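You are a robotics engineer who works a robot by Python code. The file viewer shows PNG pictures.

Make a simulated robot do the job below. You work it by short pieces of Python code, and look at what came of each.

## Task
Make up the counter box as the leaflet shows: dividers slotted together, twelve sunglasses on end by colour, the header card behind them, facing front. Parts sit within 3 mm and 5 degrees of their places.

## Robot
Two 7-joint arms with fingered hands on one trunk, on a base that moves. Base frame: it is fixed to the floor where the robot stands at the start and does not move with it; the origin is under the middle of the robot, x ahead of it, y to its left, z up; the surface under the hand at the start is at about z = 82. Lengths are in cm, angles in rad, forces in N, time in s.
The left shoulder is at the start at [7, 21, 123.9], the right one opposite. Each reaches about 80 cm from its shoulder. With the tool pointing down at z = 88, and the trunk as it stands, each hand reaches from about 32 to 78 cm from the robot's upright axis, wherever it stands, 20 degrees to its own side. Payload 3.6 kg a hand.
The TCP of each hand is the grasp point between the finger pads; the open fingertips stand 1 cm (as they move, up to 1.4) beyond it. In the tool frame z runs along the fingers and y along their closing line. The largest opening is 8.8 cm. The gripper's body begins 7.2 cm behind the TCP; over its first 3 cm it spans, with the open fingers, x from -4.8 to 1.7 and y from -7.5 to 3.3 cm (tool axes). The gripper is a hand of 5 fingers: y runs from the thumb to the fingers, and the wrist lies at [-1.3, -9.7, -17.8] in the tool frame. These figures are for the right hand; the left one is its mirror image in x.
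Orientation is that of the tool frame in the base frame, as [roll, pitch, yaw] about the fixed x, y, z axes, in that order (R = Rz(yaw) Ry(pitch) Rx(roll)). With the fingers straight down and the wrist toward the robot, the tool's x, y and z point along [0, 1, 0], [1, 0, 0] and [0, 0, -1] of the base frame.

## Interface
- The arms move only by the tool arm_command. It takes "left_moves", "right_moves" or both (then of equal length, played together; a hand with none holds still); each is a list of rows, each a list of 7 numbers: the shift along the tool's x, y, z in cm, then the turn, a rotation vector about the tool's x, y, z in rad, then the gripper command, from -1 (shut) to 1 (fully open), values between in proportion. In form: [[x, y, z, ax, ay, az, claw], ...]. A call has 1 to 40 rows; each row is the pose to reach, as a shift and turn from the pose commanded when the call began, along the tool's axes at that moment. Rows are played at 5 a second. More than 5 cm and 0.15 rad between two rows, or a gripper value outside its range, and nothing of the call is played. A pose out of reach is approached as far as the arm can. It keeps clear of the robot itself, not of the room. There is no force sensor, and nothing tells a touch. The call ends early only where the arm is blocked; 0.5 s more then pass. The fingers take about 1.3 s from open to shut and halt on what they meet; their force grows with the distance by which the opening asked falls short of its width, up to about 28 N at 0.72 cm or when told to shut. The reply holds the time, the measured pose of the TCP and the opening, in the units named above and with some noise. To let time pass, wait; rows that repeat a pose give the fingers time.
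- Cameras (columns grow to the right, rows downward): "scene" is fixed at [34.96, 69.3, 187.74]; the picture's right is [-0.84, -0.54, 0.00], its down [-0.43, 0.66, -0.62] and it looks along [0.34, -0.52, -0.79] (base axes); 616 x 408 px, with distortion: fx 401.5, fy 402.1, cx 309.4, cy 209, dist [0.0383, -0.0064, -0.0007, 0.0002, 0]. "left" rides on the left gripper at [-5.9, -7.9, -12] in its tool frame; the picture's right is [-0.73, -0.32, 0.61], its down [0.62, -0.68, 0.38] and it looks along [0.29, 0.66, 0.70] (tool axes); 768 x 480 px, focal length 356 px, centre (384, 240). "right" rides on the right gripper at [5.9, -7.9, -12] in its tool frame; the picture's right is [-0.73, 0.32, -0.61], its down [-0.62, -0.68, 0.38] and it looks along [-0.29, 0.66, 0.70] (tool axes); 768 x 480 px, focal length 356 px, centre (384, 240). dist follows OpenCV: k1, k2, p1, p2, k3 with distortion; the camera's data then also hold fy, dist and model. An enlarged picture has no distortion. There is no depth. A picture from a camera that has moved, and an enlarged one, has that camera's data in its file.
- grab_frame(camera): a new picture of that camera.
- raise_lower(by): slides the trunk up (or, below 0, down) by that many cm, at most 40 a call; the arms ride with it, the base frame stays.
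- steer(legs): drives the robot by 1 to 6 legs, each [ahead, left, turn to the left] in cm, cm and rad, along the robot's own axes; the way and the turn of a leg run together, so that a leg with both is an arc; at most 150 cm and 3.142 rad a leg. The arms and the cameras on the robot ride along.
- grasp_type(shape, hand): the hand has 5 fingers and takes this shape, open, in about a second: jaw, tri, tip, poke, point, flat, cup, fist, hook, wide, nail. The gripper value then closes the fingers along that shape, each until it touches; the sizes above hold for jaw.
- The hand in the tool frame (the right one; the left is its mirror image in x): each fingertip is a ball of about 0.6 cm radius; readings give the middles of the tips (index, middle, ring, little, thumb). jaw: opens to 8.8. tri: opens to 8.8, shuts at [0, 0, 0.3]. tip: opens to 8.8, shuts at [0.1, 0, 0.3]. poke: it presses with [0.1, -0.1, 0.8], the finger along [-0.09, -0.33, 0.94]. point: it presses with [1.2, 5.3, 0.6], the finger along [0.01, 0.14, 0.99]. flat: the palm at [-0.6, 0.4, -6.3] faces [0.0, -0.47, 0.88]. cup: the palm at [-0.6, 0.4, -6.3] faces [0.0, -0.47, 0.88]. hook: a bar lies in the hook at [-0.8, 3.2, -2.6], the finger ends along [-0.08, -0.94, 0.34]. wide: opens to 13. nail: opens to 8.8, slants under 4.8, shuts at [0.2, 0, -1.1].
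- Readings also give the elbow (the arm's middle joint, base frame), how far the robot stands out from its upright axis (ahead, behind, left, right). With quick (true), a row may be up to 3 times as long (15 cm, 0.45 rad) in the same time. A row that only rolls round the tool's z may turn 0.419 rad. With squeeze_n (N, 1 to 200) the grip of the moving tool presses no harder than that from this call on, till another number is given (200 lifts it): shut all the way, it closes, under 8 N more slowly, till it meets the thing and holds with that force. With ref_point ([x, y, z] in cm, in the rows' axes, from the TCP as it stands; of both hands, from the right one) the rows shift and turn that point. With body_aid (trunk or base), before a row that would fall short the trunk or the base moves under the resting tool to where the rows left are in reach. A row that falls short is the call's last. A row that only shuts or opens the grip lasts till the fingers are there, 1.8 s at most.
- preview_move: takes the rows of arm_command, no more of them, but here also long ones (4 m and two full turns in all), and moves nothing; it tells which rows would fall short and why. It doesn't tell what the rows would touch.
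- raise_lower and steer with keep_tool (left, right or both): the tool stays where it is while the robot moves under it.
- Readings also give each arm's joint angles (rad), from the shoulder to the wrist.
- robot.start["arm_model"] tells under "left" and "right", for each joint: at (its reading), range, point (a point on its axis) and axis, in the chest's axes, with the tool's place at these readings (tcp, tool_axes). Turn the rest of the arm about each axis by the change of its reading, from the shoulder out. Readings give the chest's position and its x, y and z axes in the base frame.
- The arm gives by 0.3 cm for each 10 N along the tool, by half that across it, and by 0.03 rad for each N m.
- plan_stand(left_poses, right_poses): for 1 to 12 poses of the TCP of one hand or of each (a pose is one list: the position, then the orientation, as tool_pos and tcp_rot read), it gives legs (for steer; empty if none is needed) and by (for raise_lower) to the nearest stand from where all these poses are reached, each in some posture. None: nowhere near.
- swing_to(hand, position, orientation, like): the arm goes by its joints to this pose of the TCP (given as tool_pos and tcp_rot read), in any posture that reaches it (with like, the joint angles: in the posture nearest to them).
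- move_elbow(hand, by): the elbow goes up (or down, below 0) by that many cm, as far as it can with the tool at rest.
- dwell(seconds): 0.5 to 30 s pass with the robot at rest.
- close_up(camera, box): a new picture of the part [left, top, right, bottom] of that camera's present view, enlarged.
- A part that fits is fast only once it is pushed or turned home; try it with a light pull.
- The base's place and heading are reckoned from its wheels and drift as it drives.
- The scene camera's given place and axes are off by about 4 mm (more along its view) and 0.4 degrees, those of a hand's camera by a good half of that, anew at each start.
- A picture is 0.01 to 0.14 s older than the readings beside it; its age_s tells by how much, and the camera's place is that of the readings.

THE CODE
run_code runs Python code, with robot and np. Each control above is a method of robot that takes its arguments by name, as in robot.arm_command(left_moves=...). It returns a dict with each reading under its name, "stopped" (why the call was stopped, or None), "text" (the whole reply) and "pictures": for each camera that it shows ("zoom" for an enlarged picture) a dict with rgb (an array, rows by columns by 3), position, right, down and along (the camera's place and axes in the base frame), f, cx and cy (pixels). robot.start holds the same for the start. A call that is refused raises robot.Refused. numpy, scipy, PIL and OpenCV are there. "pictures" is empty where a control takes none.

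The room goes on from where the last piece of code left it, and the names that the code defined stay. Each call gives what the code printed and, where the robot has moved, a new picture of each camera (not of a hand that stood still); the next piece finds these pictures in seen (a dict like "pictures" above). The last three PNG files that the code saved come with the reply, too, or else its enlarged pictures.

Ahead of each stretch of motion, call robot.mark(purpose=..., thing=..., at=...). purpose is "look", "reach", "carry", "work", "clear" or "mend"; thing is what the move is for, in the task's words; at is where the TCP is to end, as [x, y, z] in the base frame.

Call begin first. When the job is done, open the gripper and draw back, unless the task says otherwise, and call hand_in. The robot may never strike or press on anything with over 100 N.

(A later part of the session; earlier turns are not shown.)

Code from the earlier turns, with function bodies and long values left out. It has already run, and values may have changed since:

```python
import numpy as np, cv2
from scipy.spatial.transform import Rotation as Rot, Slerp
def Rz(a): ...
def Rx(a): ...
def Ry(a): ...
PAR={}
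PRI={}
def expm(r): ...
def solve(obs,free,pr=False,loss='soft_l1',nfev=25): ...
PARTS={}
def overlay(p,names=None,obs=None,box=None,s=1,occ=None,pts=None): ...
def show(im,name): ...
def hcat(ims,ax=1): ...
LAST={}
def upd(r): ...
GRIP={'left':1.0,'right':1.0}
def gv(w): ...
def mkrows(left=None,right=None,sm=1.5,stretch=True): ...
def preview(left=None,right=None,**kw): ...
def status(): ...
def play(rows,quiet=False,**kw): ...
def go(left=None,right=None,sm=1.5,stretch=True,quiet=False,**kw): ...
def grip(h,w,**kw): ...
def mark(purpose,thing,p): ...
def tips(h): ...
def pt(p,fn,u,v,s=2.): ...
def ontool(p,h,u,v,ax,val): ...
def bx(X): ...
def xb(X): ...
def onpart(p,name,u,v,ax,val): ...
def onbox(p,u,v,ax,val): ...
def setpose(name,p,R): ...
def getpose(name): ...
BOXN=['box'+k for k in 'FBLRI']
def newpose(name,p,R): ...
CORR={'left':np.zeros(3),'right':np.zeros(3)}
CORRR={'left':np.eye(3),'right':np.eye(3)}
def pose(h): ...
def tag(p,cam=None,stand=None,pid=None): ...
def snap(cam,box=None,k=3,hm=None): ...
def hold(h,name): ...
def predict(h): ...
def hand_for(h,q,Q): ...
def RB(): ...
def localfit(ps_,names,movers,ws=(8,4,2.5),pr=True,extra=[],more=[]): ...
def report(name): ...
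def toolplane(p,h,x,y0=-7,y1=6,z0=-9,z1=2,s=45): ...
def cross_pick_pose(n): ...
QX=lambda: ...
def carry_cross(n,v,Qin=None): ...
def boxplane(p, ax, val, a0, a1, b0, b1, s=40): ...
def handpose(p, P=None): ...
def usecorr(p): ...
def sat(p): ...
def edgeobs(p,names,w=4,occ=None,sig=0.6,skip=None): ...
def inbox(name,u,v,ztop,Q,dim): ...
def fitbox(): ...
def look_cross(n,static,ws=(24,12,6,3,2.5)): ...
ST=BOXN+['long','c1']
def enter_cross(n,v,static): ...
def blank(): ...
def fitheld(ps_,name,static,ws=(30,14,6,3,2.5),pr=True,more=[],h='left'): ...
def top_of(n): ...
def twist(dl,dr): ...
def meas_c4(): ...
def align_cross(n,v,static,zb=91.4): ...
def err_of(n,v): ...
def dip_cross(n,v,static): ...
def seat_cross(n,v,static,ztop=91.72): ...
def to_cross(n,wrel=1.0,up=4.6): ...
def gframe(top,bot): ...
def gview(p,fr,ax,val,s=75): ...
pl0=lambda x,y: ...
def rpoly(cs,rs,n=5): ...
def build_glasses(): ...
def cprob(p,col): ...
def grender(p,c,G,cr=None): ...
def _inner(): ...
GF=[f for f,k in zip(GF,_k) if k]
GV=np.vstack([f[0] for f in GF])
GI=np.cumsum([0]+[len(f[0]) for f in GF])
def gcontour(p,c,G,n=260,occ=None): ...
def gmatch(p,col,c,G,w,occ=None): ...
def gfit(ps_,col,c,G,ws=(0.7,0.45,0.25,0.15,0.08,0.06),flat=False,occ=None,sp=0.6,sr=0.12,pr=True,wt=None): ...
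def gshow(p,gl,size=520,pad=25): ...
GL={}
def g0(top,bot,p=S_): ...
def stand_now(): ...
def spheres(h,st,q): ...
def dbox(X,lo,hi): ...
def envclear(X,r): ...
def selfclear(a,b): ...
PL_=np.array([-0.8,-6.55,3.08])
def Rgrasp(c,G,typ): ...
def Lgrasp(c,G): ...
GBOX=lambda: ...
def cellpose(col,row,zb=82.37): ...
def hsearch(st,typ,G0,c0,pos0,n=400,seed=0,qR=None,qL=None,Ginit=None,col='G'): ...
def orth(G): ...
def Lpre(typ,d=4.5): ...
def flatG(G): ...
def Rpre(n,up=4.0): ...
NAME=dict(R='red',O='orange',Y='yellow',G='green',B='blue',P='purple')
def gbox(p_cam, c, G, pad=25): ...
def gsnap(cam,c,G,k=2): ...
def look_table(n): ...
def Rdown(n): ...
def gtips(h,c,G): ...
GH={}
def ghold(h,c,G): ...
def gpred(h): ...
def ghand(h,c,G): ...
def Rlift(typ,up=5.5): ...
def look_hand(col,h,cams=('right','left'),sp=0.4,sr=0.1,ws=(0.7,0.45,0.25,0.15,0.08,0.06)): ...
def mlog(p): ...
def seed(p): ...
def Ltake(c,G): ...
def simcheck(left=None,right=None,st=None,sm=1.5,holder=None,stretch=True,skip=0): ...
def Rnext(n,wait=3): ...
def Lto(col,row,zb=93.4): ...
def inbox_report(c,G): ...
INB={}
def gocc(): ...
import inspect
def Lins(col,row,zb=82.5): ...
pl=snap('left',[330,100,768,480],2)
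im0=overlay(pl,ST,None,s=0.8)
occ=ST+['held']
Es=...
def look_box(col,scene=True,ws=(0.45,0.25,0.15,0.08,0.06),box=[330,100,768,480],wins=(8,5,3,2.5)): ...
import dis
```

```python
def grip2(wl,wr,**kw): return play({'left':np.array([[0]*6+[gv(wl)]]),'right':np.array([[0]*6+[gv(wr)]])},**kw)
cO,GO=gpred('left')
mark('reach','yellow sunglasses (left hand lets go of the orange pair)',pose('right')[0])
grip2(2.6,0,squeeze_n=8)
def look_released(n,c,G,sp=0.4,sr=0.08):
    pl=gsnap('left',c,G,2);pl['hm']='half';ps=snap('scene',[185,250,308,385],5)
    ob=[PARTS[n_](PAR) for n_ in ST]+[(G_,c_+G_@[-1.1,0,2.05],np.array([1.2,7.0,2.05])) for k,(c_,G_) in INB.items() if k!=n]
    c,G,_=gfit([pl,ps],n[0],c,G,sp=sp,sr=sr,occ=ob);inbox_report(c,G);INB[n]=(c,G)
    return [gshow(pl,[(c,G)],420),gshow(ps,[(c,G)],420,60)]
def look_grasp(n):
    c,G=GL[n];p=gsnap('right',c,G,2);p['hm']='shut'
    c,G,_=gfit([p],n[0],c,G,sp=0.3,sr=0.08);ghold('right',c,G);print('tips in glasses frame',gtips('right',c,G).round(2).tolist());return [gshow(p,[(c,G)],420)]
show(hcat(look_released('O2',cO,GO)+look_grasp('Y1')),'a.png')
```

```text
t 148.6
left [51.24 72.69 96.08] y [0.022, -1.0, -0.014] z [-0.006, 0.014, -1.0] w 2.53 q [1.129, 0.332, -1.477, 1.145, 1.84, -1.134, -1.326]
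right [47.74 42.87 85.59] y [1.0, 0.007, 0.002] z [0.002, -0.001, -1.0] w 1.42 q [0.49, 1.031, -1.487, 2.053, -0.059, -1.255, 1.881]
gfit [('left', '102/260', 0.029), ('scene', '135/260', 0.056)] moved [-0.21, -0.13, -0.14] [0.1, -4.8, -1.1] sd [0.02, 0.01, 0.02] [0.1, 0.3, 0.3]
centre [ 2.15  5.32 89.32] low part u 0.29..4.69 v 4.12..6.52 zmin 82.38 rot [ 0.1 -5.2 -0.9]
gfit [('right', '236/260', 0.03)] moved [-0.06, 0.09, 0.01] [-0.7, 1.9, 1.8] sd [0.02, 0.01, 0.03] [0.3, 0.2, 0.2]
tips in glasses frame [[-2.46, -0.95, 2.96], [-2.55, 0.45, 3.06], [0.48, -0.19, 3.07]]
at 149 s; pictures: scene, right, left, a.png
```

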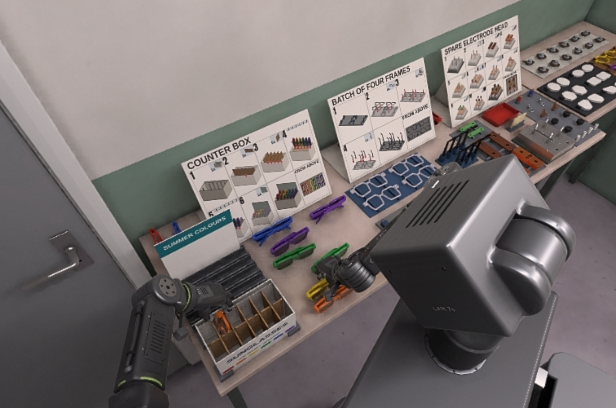

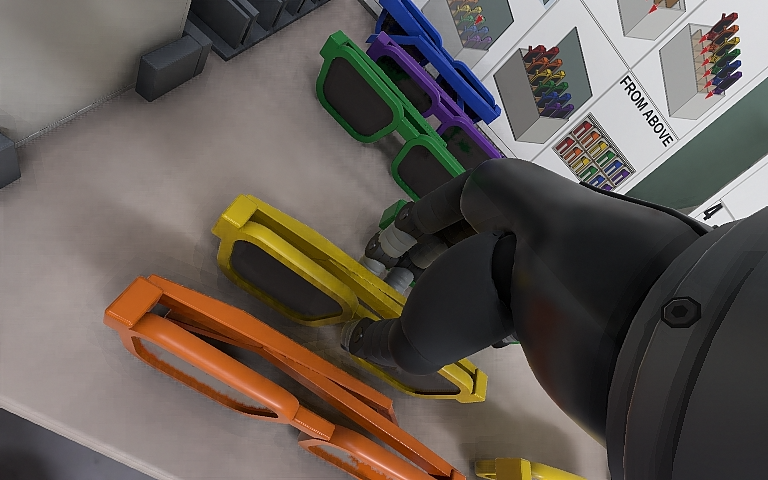

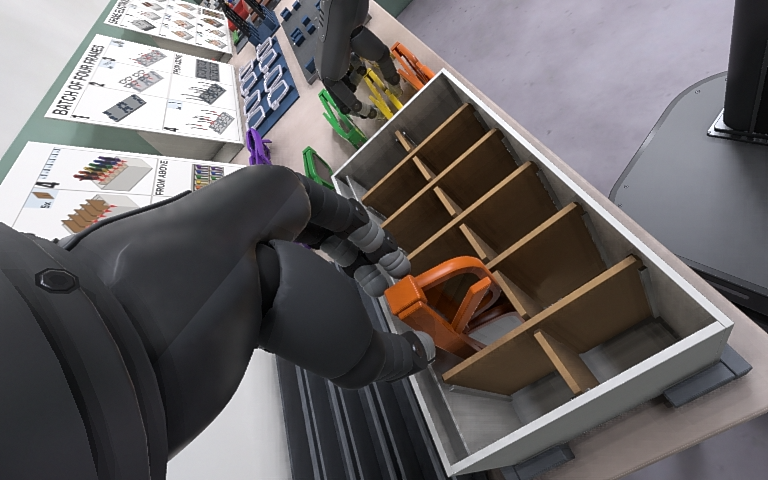

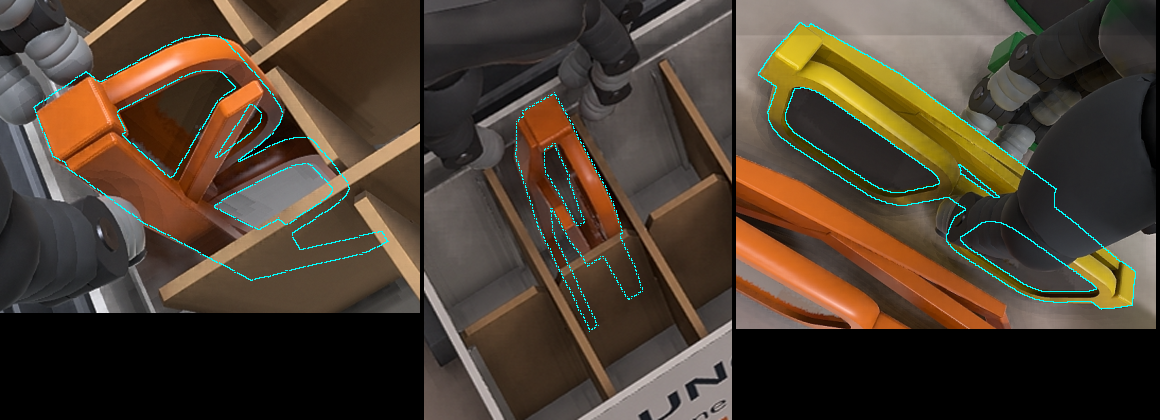

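```python
for n_ in ST:
    R_,c_,h_=PARTS[n_](PAR);print(n_,bx(c_),h_)
c,G=INB['O2'];V_=bx(GV@G.T+c)
for z0 in np.arange(82,97,1.0):
    m=(V_[:,2]>=z0)&(V_[:,2]<z0+1)
    if m.any(): print(z0,'u %.2f %.2f v %.2f %.2f'%(V_[m,0].min(),V_[m,0].max(),V_[m,1].min(),V_[m,1].max()))
m=GV[:,1]>6.9;print(GV[m].min(0),GV[m].max(0),len(GV))
pl=snap('left',[370,230,560,380],5);ps=snap('scene',[200,295,250,355],6)
show(hcat([overlay(pl,ST,None,s=0.9,occ=ST),gshow(ps,[(c,G)],600,60)]),'a.png')
```

```text
boxF [-5.76  0.   87.33] [ 0.14 10.94  5.18]
boxB [ 5.76 -0.   87.33] [ 0.14 10.94  5.18]
boxL [ 0.   10.8  87.33] [5.9  0.14 5.18]
boxR [ -0.   -10.8   87.33] [5.9  0.14 5.18]
boxI [ 4.95  0.   86.92] [ 0.06 10.66  4.77]
long [-0.34 -0.   87.07] [ 0.15 10.59  4.71]
c1 [-0.38 -7.2  87.08] [0.15 5.18 4.7 ]
c2 [-0.38 -3.6  87.08] [0.15 5.18 4.7 ]
c3 [-0.38  0.   87.08] [0.15 5.18 4.7 ]
c4 [-0.38  3.6  87.08] [0.15 5.18 4.7 ]
c5 [-0.38  7.2  87.08] [0.15 5.18 4.7 ]
82.0 u 3.30 4.69 v 4.13 5.40
83.0 u 0.67 4.62 v 4.12 6.52
84.0 u 0.55 4.65 v 4.12 6.49
85.0 u 2.43 4.25 v 5.13 6.45
86.0 u 3.19 4.13 v 5.19 6.42
87.0 u 0.29 4.31 v 4.12 6.38
88.0 u 0.80 4.17 v 4.12 6.33
89.0 u 2.80 3.29 v 4.13 6.29
90.0 u 0.02 3.96 v 4.12 6.28
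91.0 u -0.09 4.02 v 4.12 6.25
92.0 u 2.68 3.62 v 5.49 6.21
93.0 u 0.67 3.54 v 5.49 6.16
94.0 u -0.39 3.68 v 4.11 5.96
95.0 u 0.19 3.54 v 4.11 5.38
96.0 u 2.04 3.42 v 4.11 5.63
[-1.25  7.02  2.58] [0.   7.02 3.95] 1176
at 149 s; pictures: a.png
```

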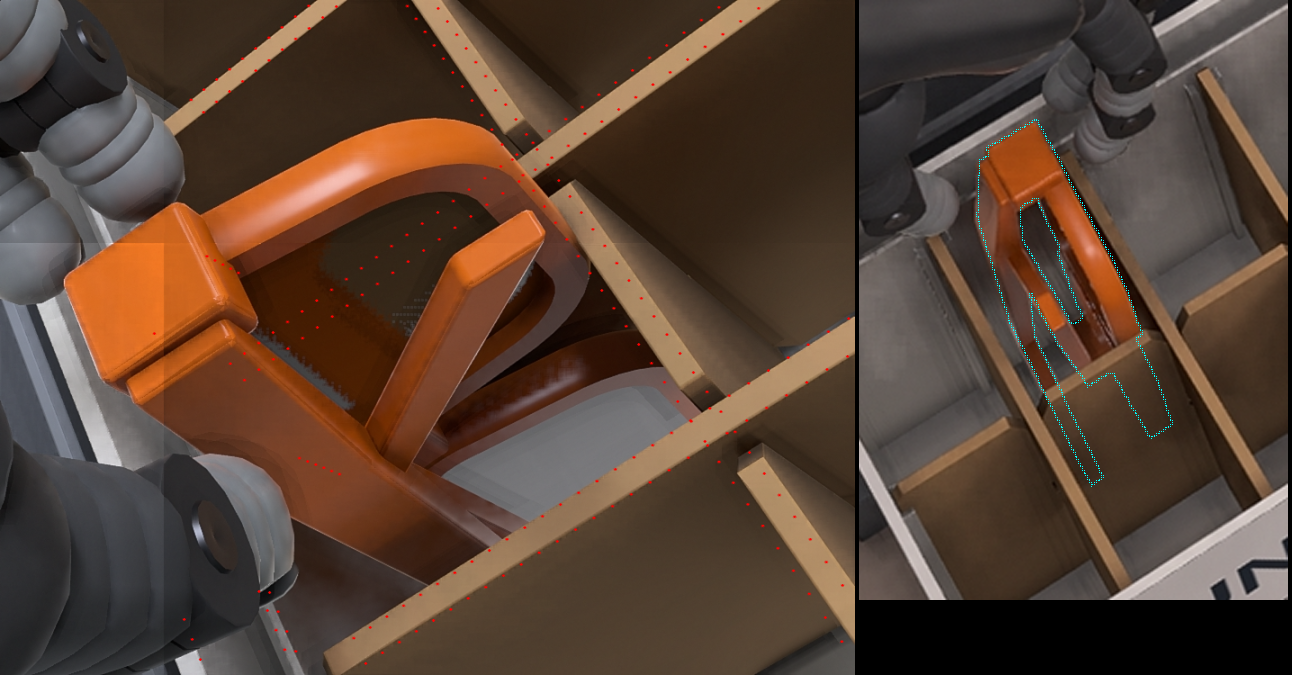

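```python
def restpose(col,row,zb=82.37,th=3.5,gap=0.15):
    c,G=cellpose(col,row,82.37);cen=c+G@[-1.165,0,2.035];Gn=RB()@Ry(-th)@RB().T@G;c=cen-Gn@[-1.165,0,2.035]
    V_=bx(GV@Gn.T+c);c=c+[0,0,82.37-V_[:,2].min()];V_=bx(GV@Gn.T+c)
    uf,zt=(-0.20,91.78) if row=='back' else (-5.60,92.51)
    m=V_[:,2]<zt+0.25;c=c+RB()@[uf+gap-V_[m,0].min(),0,0]
    return c+[0,0,zb-82.37],Gn
for row in('back','front'): inbox_report(*restpose('O',row))
c,G=INB['O2'];p,R=Lgrasp(c,G);print(p,R,pose('left'))
mark('mend','orange sunglasses in the back cell',p)
go(left=[dict(p=p,R=R,v=0.8,a=0.05)])
grip('left',0,squeeze_n=8)
ghold('left',c,G);del INB['O2']
P=look_box('O')
```

```text
centre [ 2.11  5.4  89.34] low part u 0.21..4.47 v 4.24..6.57 zmin 82.37 rot [ 0.  -3.5  0. ]
centre [-3.29  5.4  89.34] low part u -5.19..-0.93 v 4.23..6.57 zmin 82.37 rot [ 0.  -3.5  0. ]
[50.5  72.57 95.94] [[ 1.   -0.    0.09]
 [-0.   -1.    0.  ]
 [ 0.09 -0.   -1.  ]] (array([51.24, 72.69, 96.08]), array([[ 1.  ,  0.02, -0.01],
       [ 0.02, -1.  ,  0.01],
       [-0.01, -0.01, -1.  ]]))
t 149.8
left [50.54 72.59 95.8 ] y [-0.002, -1.0, 0.002] z [0.087, -0.003, -0.996] w 2.57 q [1.1, 0.405, -1.466, 1.272, 1.799, -1.052, -1.347]
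right [47.73 42.87 85.59] y [1.0, 0.007, 0.002] z [0.002, -0.001, -1.0] w 1.42 q [0.49, 1.031, -1.485, 2.053, -0.059, -1.253, 1.881]
t 151.1
left [50.53 72.58 95.8 ] y [-0.002, -1.0, 0.004] z [0.087, -0.005, -0.996] w 1.13 q [1.1, 0.405, -1.466, 1.271, 1.799, -1.054, -1.349]
right [47.73 42.89 85.6 ] y [1.0, 0.007, 0.002] z [0.002, -0.001, -1.0] w 1.41 q [0.49, 1.031, -1.487, 2.053, -0.059, -1.253, 1.881]
box edges [20, 12] rms 0.57 corr [0.16 0.03 0.07] [47.967, 67.613, 0.013]
gfit [('left', '91/260', 0.035), ('scene', '111/260', 0.064)] moved [0.07, 0.03, -0.26] [0.2, -0.1, -1.2] sd [0.02, 0.01, 0.02] [0.1, 0.3, 0.3]
centre [ 2.17  5.4  89.23] low part u 0.29..4.72 v 4.18..6.66 zmin 82.28 rot [ 0.3 -5.2 -2.1]
at 151 s; pictures: scene, left, a.png
```

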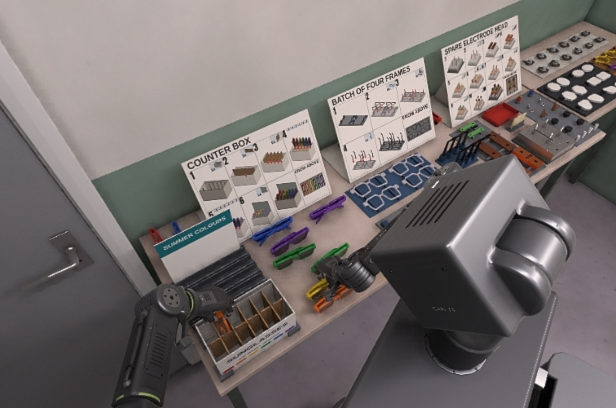

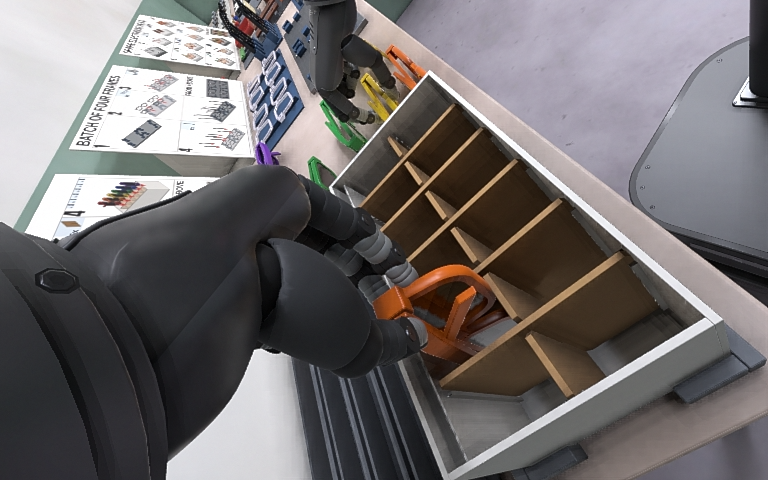

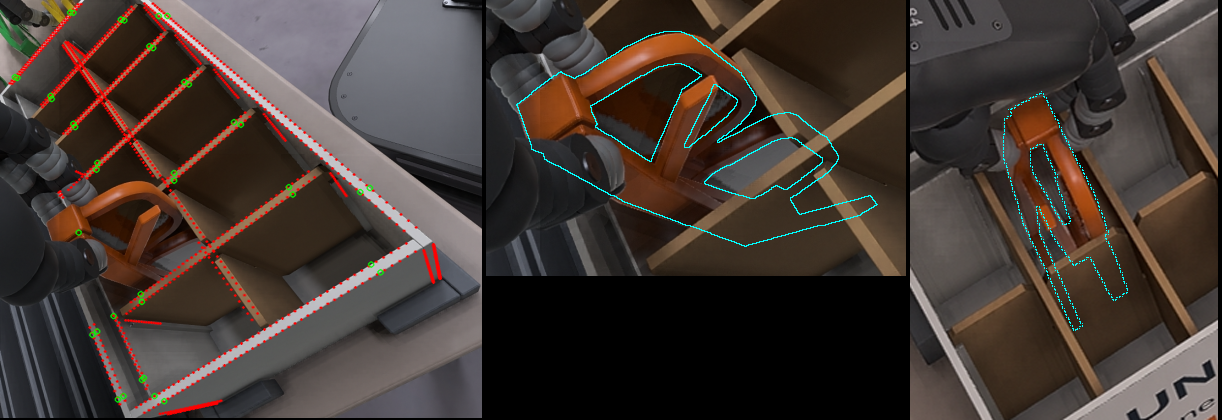

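```python
p0,R0=pose('left')
L=[dict(p=p0+[0.05,0,0.4],v=0.4),dict(**ghand('left',*restpose('O','back',82.7,th=3.3)),v=0.3,a=0.02),dict(**ghand('left',*restpose('O','back',82.22,th=3.3)),v=0.3)]
mark('mend','orange sunglasses in the back cell',L[-1]['p'])
go(L,sm=0.7)
P=look_box('O')
```

```text
t 152.7
left [50.58 72.6  96.  ] y [0.031, -0.999, 0.005] z [0.054, -0.003, -0.999] w 0.96 q [1.101, 0.394, -1.463, 1.253, 1.805, -1.063, -1.311]
right [47.73 42.88 85.6 ] y [1.0, 0.007, 0.002] z [0.002, -0.001, -1.0] w 1.41 q [0.49, 1.031, -1.487, 2.053, -0.059, -1.253, 1.881]
box edges [20, 12] rms 0.58 corr [0.1  0.03 0.05] [47.966, 67.613, 0.013]
gfit [('left', '91/260', 0.035), ('scene', '118/260', 0.065)] moved [-0.18, 0.05, -0.05] [-0.0, 2.0, -0.8] sd [0.04, 0.01, 0.02] [0.1, 0.4, 0.3]
centre [ 1.81  5.39 89.22] low part u -0.19..3.97 v 4.21..6.60 zmin 82.21 rot [ 0.2 -1.5 -0.9]
at 153 s; pictures: scene, a.png
```

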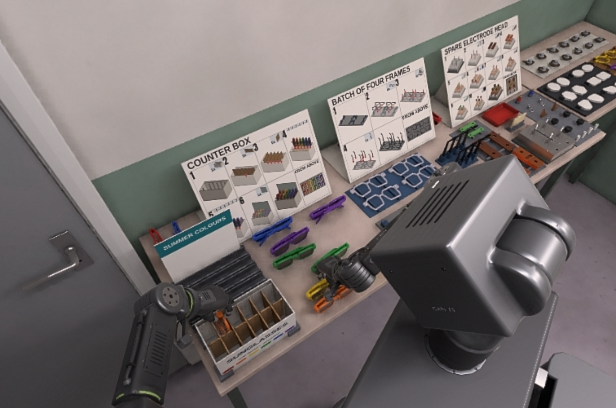

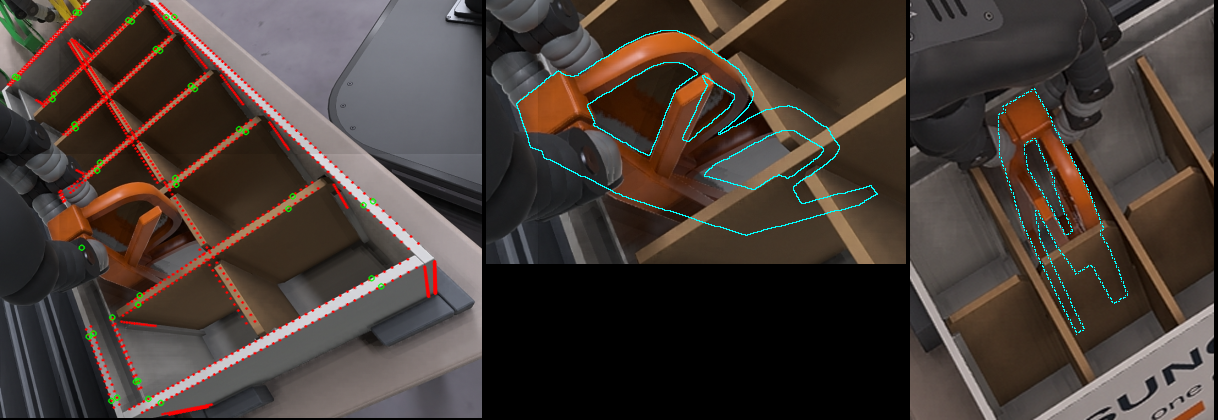

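```python
print(L[-1]['p'],L[-1]['R'][:,2],pose('left')[0])
c,G=gpred('left')
pl=snap('left',[370,240,560,390],4);pl['hm']='half';usecorr(pl);ps=snap('scene',[195,290,255,360],6)
ob=[PARTS[n_](PAR) for n_ in ST]
for P_ in ([pl],[ps],[pl,ps]):
    c1,G1,_=gfit(P_,'O',c,G,sp=0.3,sr=0.06,occ=ob);inbox_report(c1,G1)
print(gtips('left',c1,G1))
show(hcat([gshow(pl,[(c1,G1)],750),gshow(ps,[(c1,G1)],600,60)]),'a.png')
```

```text
[50.66 72.69 95.92] [ 0.05 -0.01 -1.  ] [50.52 72.59 95.98]
gfit [('left', '121/260', 0.02)] moved [0.26, -0.01, 0.37] [-2.8, -4.6, 0.5] sd [0.05, 0.03, 0.07] [0.2, 0.3, 0.4]
centre [ 2.07  5.37 89.54] low part u 0.26..4.72 v 3.88..6.35 zmin 82.62 rot [-2.6 -6.1 -0.4]
gfit [('scene', '120/260', 0.057)] moved [-0.22, 0.04, 0.13] [0.2, 1.4, -1.2] sd [0.14, 0.01, 0.26] [0.1, 0.9, 0.4]
centre [ 1.59  5.43 89.36] low part u -0.48..3.61 v 4.24..6.72 zmin 82.33 rot [ 0.4 -0.1 -2.1]
gfit [('left', '101/260', 0.027), ('scene', '101/260', 0.057)] moved [-0.1, -0.01, -0.06] [0.1, 1.1, -1.1] sd [0.04, 0.01, 0.02] [0.1, 0.5, 0.3]
centre [ 1.71  5.39 89.17] low part u -0.35..3.76 v 4.18..6.65 zmin 82.15 rot [ 0.3 -0.4 -2. ]
[[ 0.22 -6.41  2.42]
 [ 0.39 -6.54  3.72]
 [-2.22 -6.53  2.99]]
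at 153 s; pictures: a.png
```

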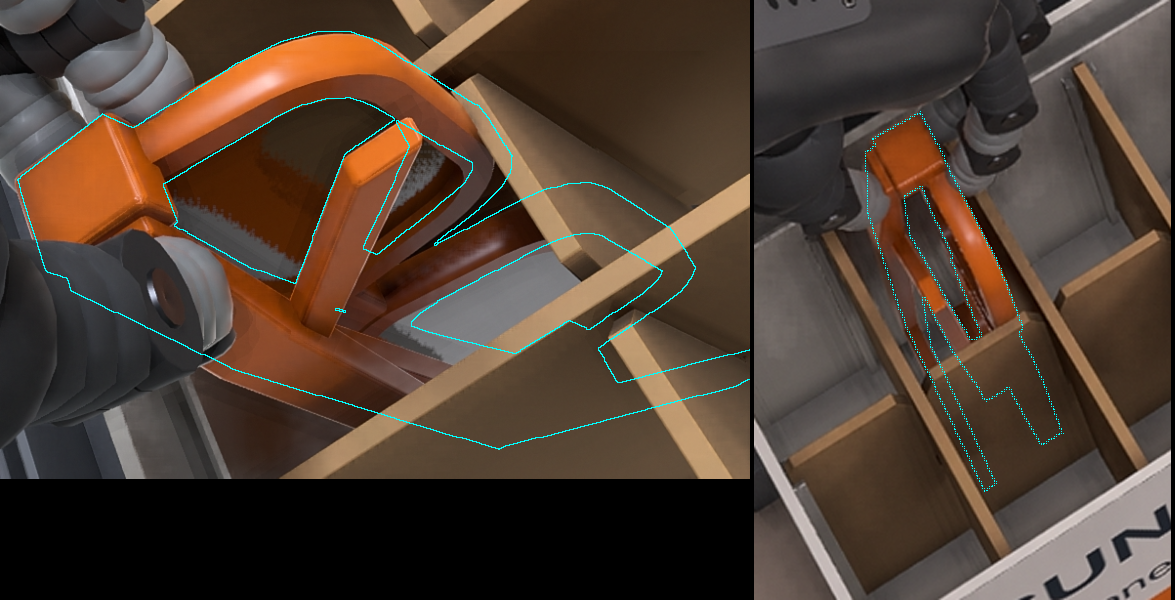

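```python
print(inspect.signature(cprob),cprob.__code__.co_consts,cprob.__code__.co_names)
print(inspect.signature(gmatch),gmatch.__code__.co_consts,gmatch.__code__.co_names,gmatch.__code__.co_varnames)
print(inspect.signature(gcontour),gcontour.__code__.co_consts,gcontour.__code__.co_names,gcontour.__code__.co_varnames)
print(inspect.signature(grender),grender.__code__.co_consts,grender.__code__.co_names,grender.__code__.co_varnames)
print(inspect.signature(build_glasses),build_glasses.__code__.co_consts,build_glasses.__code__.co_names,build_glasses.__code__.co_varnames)
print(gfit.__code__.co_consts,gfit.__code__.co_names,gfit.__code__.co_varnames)
try: m=cprob(pl['rgb'],'O')
except Exception as e: print(e); m=cprob(pl,'O')
show(hcat([pl['rgb'],np.repeat((np.clip(m,0,1)*255).astype(np.uint8)[...,None],3,2)]),'a.png')
```

```text
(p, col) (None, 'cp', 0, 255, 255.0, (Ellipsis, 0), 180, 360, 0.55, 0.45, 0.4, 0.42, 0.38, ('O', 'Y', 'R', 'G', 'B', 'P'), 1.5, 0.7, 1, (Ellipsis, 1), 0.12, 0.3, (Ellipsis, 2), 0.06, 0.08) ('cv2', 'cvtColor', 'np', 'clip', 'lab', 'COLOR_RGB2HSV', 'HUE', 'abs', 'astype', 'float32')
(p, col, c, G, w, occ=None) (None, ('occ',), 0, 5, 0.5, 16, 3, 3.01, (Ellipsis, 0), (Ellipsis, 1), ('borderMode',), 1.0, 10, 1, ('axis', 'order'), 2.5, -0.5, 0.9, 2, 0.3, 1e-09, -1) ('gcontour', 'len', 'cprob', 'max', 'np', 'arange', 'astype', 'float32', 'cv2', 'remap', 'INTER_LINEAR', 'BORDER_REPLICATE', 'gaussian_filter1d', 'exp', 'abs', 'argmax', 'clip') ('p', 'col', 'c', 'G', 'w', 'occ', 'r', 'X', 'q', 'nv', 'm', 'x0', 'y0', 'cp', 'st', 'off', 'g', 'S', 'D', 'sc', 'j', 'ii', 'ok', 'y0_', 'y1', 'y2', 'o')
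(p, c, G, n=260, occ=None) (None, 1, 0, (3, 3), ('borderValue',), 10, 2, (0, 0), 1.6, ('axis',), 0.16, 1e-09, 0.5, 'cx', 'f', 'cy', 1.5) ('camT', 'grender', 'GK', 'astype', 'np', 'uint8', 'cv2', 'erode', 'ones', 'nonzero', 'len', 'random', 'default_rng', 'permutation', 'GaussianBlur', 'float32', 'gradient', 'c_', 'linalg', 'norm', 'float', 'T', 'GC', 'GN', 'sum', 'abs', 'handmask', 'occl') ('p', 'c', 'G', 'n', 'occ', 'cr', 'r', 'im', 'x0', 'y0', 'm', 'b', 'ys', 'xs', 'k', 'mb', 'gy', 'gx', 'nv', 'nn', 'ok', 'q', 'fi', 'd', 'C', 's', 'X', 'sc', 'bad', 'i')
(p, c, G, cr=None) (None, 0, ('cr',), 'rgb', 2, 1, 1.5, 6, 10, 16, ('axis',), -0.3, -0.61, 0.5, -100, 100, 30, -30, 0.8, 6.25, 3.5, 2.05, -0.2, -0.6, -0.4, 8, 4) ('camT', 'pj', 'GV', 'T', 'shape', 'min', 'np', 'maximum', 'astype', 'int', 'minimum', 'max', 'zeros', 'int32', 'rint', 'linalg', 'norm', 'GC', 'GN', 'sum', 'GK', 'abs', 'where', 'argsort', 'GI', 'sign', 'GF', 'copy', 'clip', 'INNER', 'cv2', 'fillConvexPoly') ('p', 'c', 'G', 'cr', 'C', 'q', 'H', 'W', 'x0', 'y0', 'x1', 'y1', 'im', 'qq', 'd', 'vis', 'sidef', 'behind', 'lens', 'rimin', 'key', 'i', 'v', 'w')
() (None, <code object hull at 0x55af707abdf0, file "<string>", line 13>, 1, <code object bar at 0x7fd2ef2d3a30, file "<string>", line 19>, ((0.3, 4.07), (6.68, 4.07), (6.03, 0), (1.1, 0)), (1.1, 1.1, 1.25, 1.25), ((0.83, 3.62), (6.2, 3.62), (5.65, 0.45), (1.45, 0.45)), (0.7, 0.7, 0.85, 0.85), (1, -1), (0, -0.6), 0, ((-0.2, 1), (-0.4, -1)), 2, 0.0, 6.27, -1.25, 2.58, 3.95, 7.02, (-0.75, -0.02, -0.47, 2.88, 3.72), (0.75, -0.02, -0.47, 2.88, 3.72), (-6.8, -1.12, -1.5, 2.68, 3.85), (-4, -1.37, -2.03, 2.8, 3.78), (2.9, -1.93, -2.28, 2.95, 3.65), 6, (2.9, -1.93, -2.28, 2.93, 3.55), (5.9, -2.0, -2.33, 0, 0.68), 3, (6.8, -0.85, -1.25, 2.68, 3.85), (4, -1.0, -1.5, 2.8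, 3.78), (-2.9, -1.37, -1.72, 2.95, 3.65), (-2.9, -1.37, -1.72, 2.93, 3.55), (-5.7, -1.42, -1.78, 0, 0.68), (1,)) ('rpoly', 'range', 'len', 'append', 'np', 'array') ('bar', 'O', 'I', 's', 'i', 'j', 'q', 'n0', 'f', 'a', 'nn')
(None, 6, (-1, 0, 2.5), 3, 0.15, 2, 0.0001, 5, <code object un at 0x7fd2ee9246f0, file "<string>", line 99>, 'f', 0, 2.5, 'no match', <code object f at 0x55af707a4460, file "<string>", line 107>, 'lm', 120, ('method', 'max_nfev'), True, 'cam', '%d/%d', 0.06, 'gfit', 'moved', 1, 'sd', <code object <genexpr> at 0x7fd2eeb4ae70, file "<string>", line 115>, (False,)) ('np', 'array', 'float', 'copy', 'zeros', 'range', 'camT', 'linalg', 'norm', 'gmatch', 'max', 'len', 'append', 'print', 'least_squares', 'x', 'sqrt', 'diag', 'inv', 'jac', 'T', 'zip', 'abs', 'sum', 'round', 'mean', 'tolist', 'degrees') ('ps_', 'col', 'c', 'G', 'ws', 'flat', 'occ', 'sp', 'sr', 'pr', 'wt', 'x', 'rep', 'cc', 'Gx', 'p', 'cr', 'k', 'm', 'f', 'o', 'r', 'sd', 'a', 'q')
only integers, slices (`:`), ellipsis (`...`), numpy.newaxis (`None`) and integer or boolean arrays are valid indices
at 153 s; pictures: a.png
```

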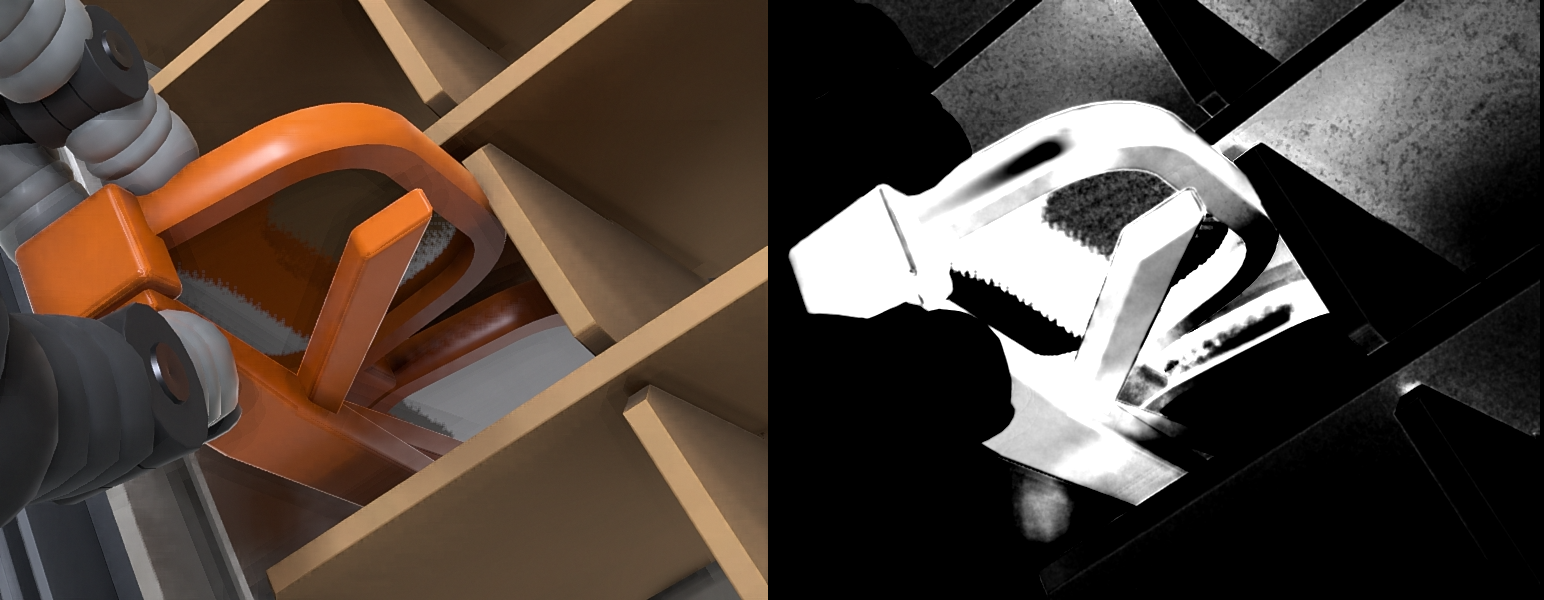

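```python
def leanpose(x,row='back'):
    # x: v of centre, lean, side tilt, yaw ; foot on the floor, lens rim touching the wall in front
    Gn=RB()@Ry(-x[1])@Rx(x[2])@Rz(x[3])@RB().T@GBOX();cen=xb(np.array([2.2 if row=='back' else -3.2,x[0],89.4]));c=cen-Gn@[-1.165,0,2.035]
    V_=bx(GV[::3]@Gn.T+c);c=c+[0,0,82.35-V_[:,2].min()];V_=bx(GV[::3]@Gn.T+c)
    uf,zt=(-0.20,91.78) if row=='back' else (-5.60,92.51)
    m=V_[:,2]<zt+0.25;return c+RB()@[uf+0.08-V_[m,0].min(),0,0],Gn
def topblock(c,G): return bx(c+G@[-0.62,-7.02,3.27])
mark('clear','orange sunglasses',pose('left')[0])
grip('left',2.6)
c,G=leanpose([5.4,3.5,0,-1]);print(topblock(c,G))
ims=look_released('O2',c,G,sp=0.15,sr=0.02);print(topblock(*INB['O2']))
pl=snap('left',[370,240,560,390],4);usecorr(pl)
show(hcat(ims+[gshow(pl,[leanpose([5.4,3.5,0,-1])],500),gshow(pl,[leanpose([5.4,5,0,-1])],500)]),'a.png')
```

```text
t 154.6
left [50.5  72.63 95.94] y [0.033, -0.999, 0.007] z [0.056, -0.005, -0.998] w 2.58 q [1.1, 0.396, -1.463, 1.255, 1.803, -1.063, -1.312]
right [47.74 42.88 85.6 ] y [1.0, 0.007, 0.002] z [0.002, -0.001, -1.0] w 1.41 q [0.49, 1.031, -1.487, 2.053, -0.059, -1.253, 1.881]
[ 2.85  4.83 96.41]
gfit [('left', '94/260', 0.03), ('scene', '113/260', 0.06)] moved [0.09, -0.05, -0.04] [0.2, -1.3, -0.1] sd [0.02, 0.01, 0.02] [0.1, 0.2, 0.3]
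centre [ 2.14  5.35 89.27] low part u 0.27..4.63 v 4.17..6.58 zmin 82.32 rot [ 0.3 -4.8 -1.1]
[ 2.78  4.76 96.37]
at 155 s; pictures: scene, left, a.png
```

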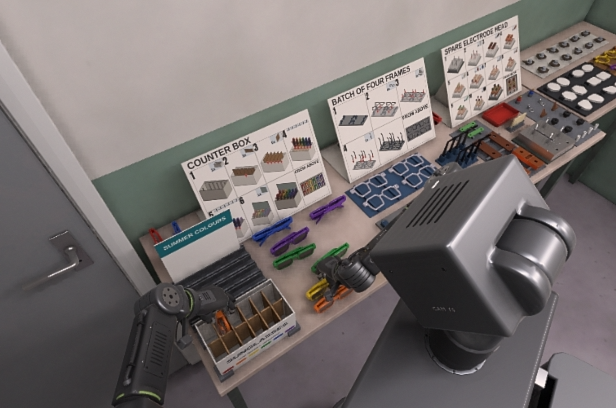

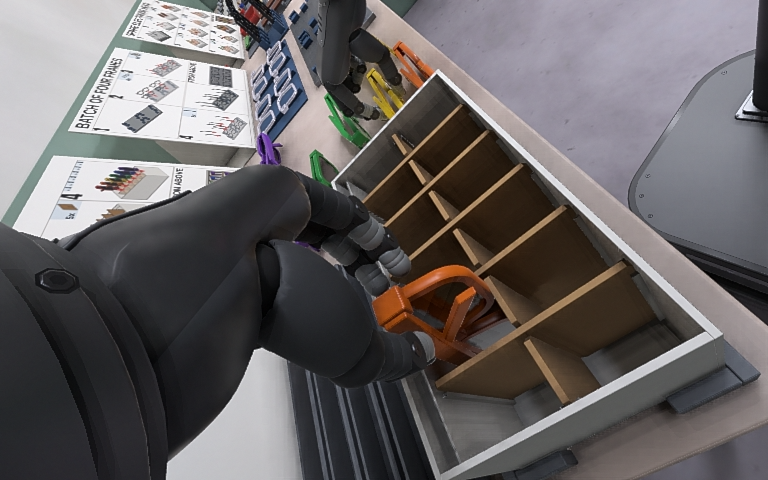

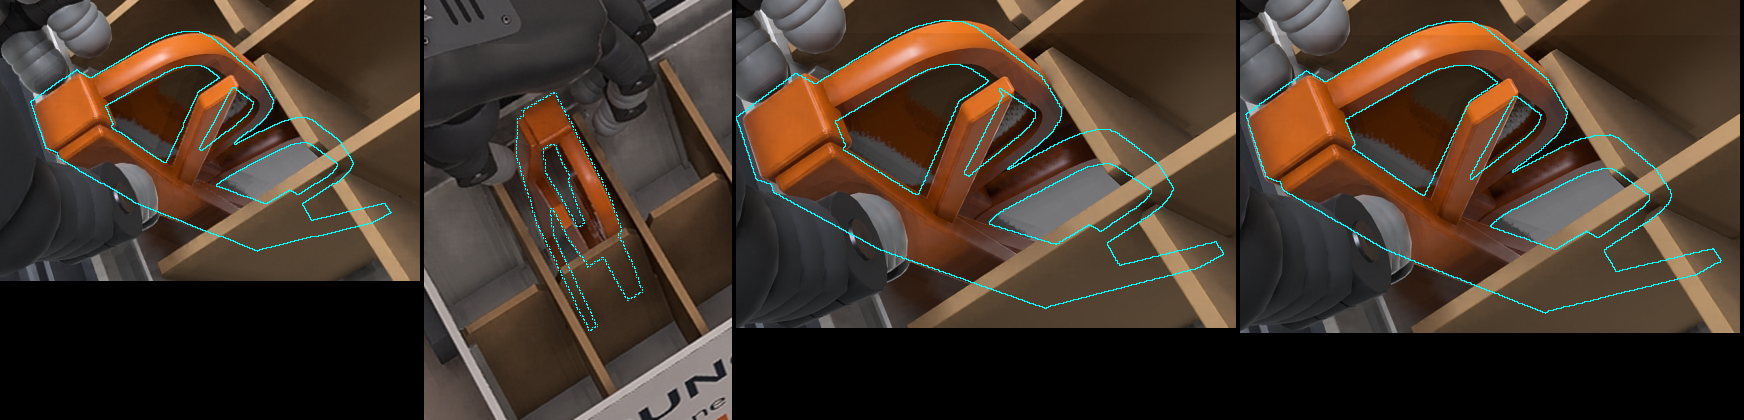

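```python
def Lback(typ,up=2.8):
    p0,R0=pose('left');t=Lpre(typ);Rm=Slerp([0,1],Rot.from_matrix([R0,t['R']]))(0.25).as_matrix()
    pm=p0+0.3*(t['p']-p0);pm[2]=max(p0[2]+up+3.5,pm[2])
    return [dict(p=p0+[0,0,up],v=2.0),dict(p=pm,R=Rm,w=3.0),t]
print(Lpre('F'))
L=Lback('F');R=Rlift('F')
preview(L,R);o=simcheck(L,R,holder='right');print(o.round(1))
```

```text
{'p': array([ 47.08,  52.04, 108.6 ]), 'R': array([[ 0.49, -0.79,  0.37],
       [-0.62, -0.61, -0.49],
       [ 0.62,  0.01, -0.79]]), 'w': 3.0}
12 rows; every row is in reach
left fingertips at the last pose, as now bent (base frame): [[61.5, 28.8, 107.9], [61.8, 27.7, 108.8], [63.7, 30.2, 113.5], [63.9, 29.8, 114.6], [65.5, 29.2, 108.3]]
right fingertips at the last pose, as now bent (base frame): [[66.5, 23.2, 100.5], [66.8, 22.4, 99.4], [66.5, 16.7, 102.0], [66.5, 15.7, 101.4], [63.7, 22.1, 100.1]]
sim min [Lmarg Lenv Rmarg Renv self g-hand g-env] [ 0.34  1.54  0.11  1.49 11.22  3.24  0.  ] at [11  0  1  0 11 11  0] of 12
[[ 0.4  1.5  0.1  1.5 20.2 22.5  0. ]
 [ 0.4  3.2  0.1  3.7 19.9 22.   0. ]
 [ 0.4  4.9  0.1  5.8 18.4 20.1  1. ]
 [ 0.4  6.6  0.3  7.  16.5 17.4  1.9]
 [ 0.4  7.9  0.3  7.9 15.1 14.8  2.5]
 [ 0.4  8.9  0.3  8.8 14.1 12.4  3.2]
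 [ 0.4  9.8  0.3  9.6 13.3 10.1  3.8]
 [ 0.4 10.7  0.4 10.3 12.6  8.   4.6]
 [ 0.4 11.7  0.5 10.4 12.1  6.   5.3]
 [ 0.4 12.8  0.6 10.1 11.7  4.4  6.2]
 [ 0.3 14.   0.6  9.9 11.4  3.4  6.9]
 [ 0.3 14.4  0.6  9.9 11.2  3.2  7.2]]
at 155 s; pictures: scene
```

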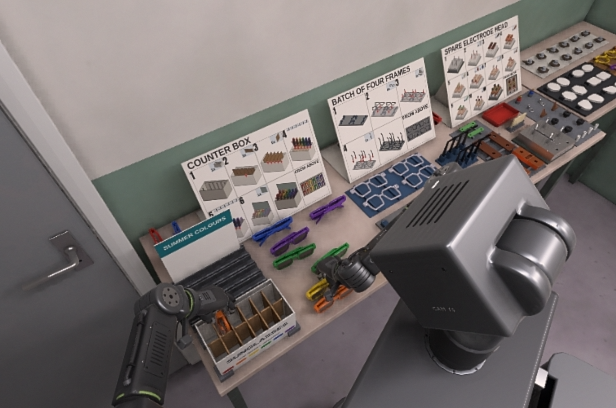

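```python
from scipy.spatial import cKDTree
from scipy.spatial.transform import Rotation as Rot
def dense(V,F,step=0.25):
    out=[V]
    for f_ in F:
        Q=V[list(f_)]
        for i in range(len(Q)):
            a_,b_=Q[i],Q[(i+1)%len(Q)];n_=int(np.linalg.norm(a_-b_)/step)
            if n_>1: out.append(a_+(b_-a_)*np.linspace(0,1,n_+1)[1:-1,None])
    X=np.vstack(out);_,i=np.unique(np.round(X/0.15),axis=0,return_index=True);return X[i]
GD=dense(GV,GF);print(len(GD))
def pathposes(h,left=None,right=None,sm=1.5,stretch=True,sub=3):
    rows=mkrows(left,right,sm,stretch)[h];p0,R0=pose(h);X=np.vstack([np.zeros(7),rows]);t=np.linspace(0,len(rows),len(rows)*sub+1)
    X=np.array([np.interp(t,np.arange(len(X)),X[:,k]) for k in range(6)]).T
    return [(p0+R0@x[:3],R0@expm(x[3:6])) for x in X]
def tipcheck(h,left=None,right=None,held=False,extra=(),**kw):
    S=[GD@G.T+c for c,G in list(INB.values())+list(extra)]
    if not S: return
    tr_=cKDTree(np.vstack(S));tp=np.array(LAST[h+'_fingertips']);out=[]
    for p,R in pathposes(h,left,right,**kw):
        o=[tr_.query(tp@R.T+p)[0].min()-0.6]
        if held: o.append(tr_.query((GD[::2]@GH[h][1].T+GH[h][0])@R.T+p)[0].min())
        out.append(o)
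    out=np.array(out);print(h,'tips/held vs standing pairs: min',out.min(0).round(2),'at',out.argmin(0),'of',len(out),'start',out[0].round(2));return out
o=tipcheck('left',L,R);print(o[:12,0].round(2))
if o.min()>0.15:
    mark('carry','yellow sunglasses to the hand-over',R[-1]['p'])
    go(L,R)
    o,P_=look_hand('Y','right');print(o)
```

```text
Traceback (most recent call last):
  File "code109", line 11, in <module>
    GD=dense(GV,GF);print(len(GD))
  File "code109", line 6, in dense
    Q=V[list(f_)]
      ~^^^^^^^^^^
ValueError: setting an array element with a sequence. The requested array has an inhomogeneous shape after 1 dimensions. The detected shape was (3,) + inhomogeneous part.
at 155 s; pictures: none, as the robot has not moved
```

```python
print(type(GF),len(GF),GF[0],GI[0],len(GI),GV.shape)
```

```text
<class 'list'> 278 (array([[-0.6 ,  1.  ,  3.09],
       [-0.6 ,  0.99,  2.79],
       [-0.6 ,  0.56,  2.76],
       [-0.6 ,  0.57,  3.24]]), 1, array([-1., -0., -0.])) 0 279 (1176, 3)
at 155 s; pictures: none, as the robot has not moved
```

```python
def dense(F,step=0.2):
    out=[]
    for f_ in F:
        Q=f_[0]
        for i in range(len(Q)):
            a_,b_=Q[i],Q[(i+1)%len(Q)];n_=max(1,int(np.linalg.norm(a_-b_)/step))
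            out.append(a_+(b_-a_)*np.linspace(0,1,n_+1)[:-1,None])
        out.append(Q.mean(0)[None])
    X=np.vstack(out);_,i=np.unique(np.round(X/0.15),axis=0,return_index=True);return X[i]
GD=dense(GF);print(len(GD))
def pathposes(h,left=None,right=None,sm=1.5,stretch=True,sub=3):
    rows=mkrows(left,right,sm,stretch)[h];p0,R0=pose(h);X=np.vstack([np.zeros(7),rows]);t=np.linspace(0,len(rows),len(rows)*sub+1)
    X=np.array([np.interp(t,np.arange(len(X)),X[:,k]) for k in range(6)]).T
    return [(p0+R0@x[:3],R0@expm(x[3:6])) for x in X]
def tipcheck(h,left=None,right=None,held=False,extra=(),**kw):
    S=[GD@G.T+c for c,G in list(INB.values())+list(extra)]
    if not S: return
    tr_=cKDTree(np.vstack(S));tp=np.array(LAST[h+'_fingertips']);out=[]
    for p,R in pathposes(h,left,right,**kw):
        o=[tr_.query(tp@R.T+p)[0].min()-0.6]
        if held: o.append(tr_.query((GD[::2]@GH[h][1].T+GH[h][0])@R.T+p)[0].min())
        out.append(o)
    out=np.array(out);print(h,'tips/held vs standing pairs: min',out.min(0).round(2),'at',out.argmin(0),'of',len(out),'start',out[0].round(2));return out
o=tipcheck('left',L,R);print(o[:12,0].round(2))
if o.min()>0.15:
    mark('carry','yellow sunglasses to the hand-over',R[-1]['p'])
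    go(L,R)
    o,P_=look_hand('Y','right');print(o)
```

```text
2051
left tips/held vs standing pairs: min [0.48] at [1] of 37 start [0.48]
[0.48 0.48 0.49 0.49 0.64 0.97 1.4  1.57 1.98 2.53 3.03 3.65]
t 158.8
left [ 47.39  52.08 108.81] y [-0.79, -0.613, 0.01] z [0.371, -0.49, -0.789] w 2.77 q [1.126, 0.152, -1.347, 1.517, 1.866, -1.159, -1.944]
right [ 51.46  46.62 100.19] y [0.811, 0.584, -0.028] z [-0.474, 0.628, -0.617] w 1.52 q [-0.122, 1.112, -0.312, 1.854, 2.002, -0.644, -0.113]
gfit [('right', '212/260', 0.026)] moved [-0.04, -0.04, -0.03] [-3.6, -3.0, 0.5] sd [0.01, 0.03, 0.02] [0.4, 0.1, 0.2]
gfit [('left', '141/260', 0.039)] moved [0.11, 0.44, 0.38] [0.2, 0.0, -0.6] sd [0.02, 0.07, 0.05] [0.3, 0.2, 0.4]
{'right': (array([48.93, 47.75, 97.79]), array([[-0.79,  0.41,  0.46],
       [-0.62, -0.54, -0.58],
       [ 0.01, -0.74,  0.68]])), 'left': (array([49.04, 48.21, 98.18]), array([[-0.79,  0.41,  0.45],
       [-0.61, -0.54, -0.58],
       [ 0.01, -0.74,  0.67]]))}
at 159 s; pictures: scene, right, left, a.png
```

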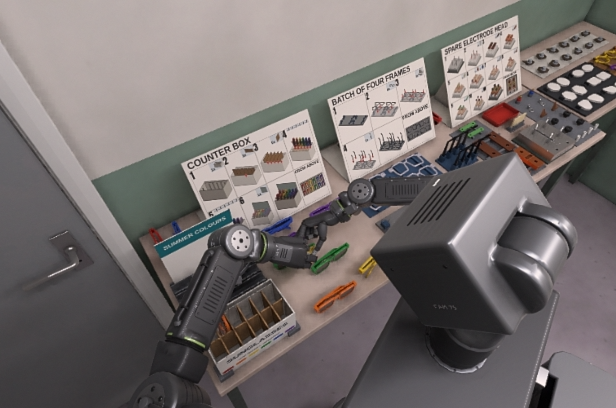

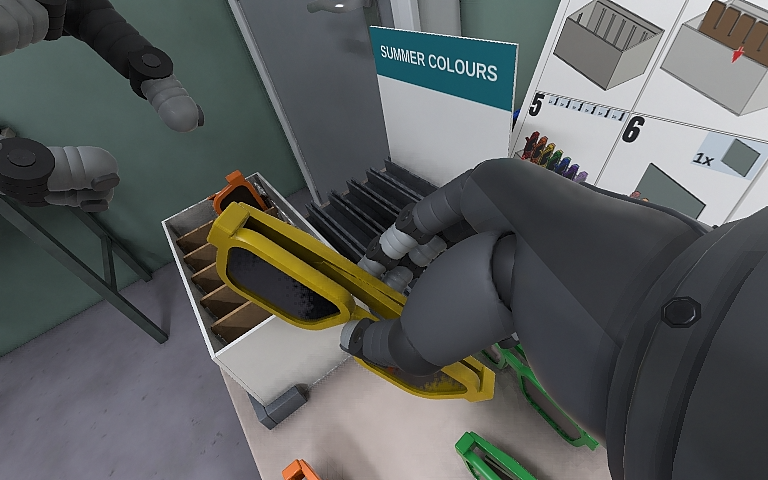

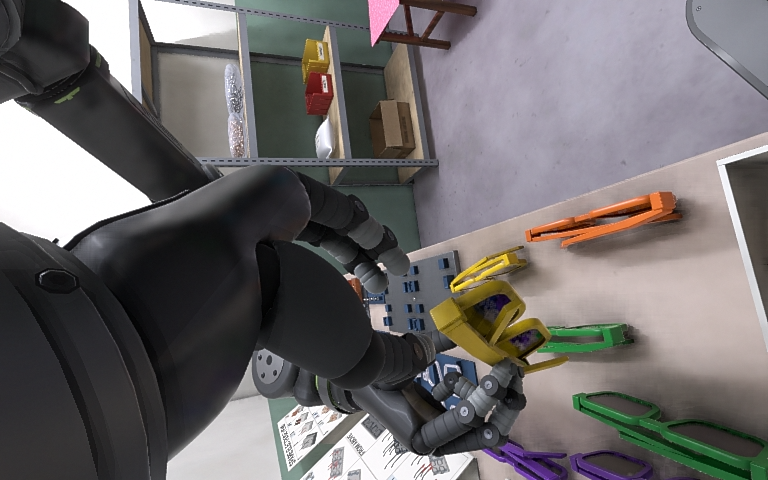

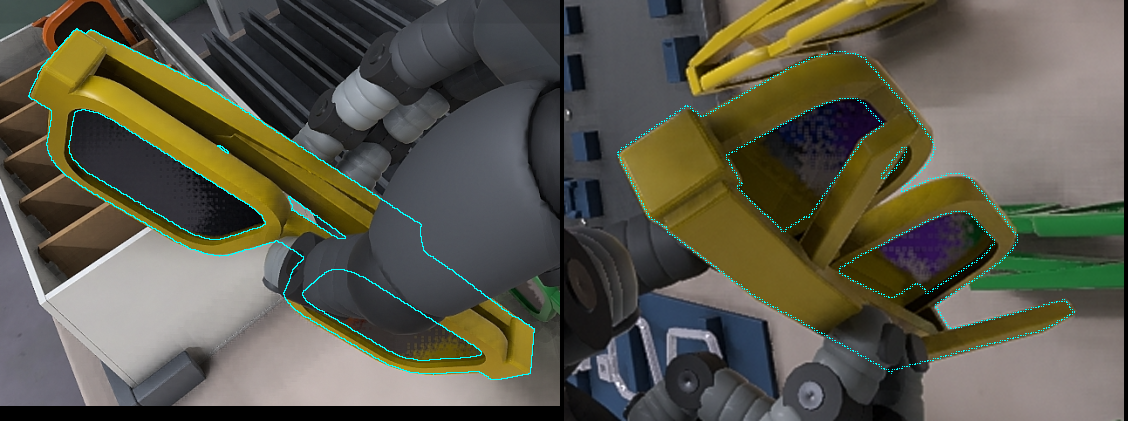

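```python
def take(n,o):
    L=Ltake(*o['left']);mark('reach',NAME[n[0]]+' sunglasses (left hand takes the top end)',L[-1]['p'])
    go(L,quiet=True);print('tips before closing',gtips('left',*o['left']).round(2).tolist())
    grip('left',0,squeeze_n=8);ghold('left',*o['left']);print('tips',gtips('left',*o['left']).round(2).tolist())
print(NAME,PL_)
take('Y1',o)
```

```text
{'R': 'red', 'O': 'orange', 'Y': 'yellow', 'G': 'green', 'B': 'blue', 'P': 'purple'} [-0.8  -6.55  3.08]
tips before closing [[1.38, -6.28, 2.07], [1.36, -6.17, 3.47], [-2.86, -6.16, 2.81]]
t 162.0
left [ 48.23  50.47 104.85] y [-0.792, -0.611, 0.009] z [0.407, -0.538, -0.738] w 1.24 q [1.047, 0.112, -1.37, 1.422, 1.854, -1.087, -2.094]
right [ 51.45  46.65 100.21] y [0.81, 0.586, -0.027] z [-0.476, 0.629, -0.615] w 1.45 q [-0.122, 1.114, -0.311, 1.857, 2.002, -0.644, -0.11]
tips [[0.57, -6.24, 2.17], [0.53, -6.2, 3.6], [-2.04, -6.08, 2.81]]
at 162 s; pictures: scene, left
```

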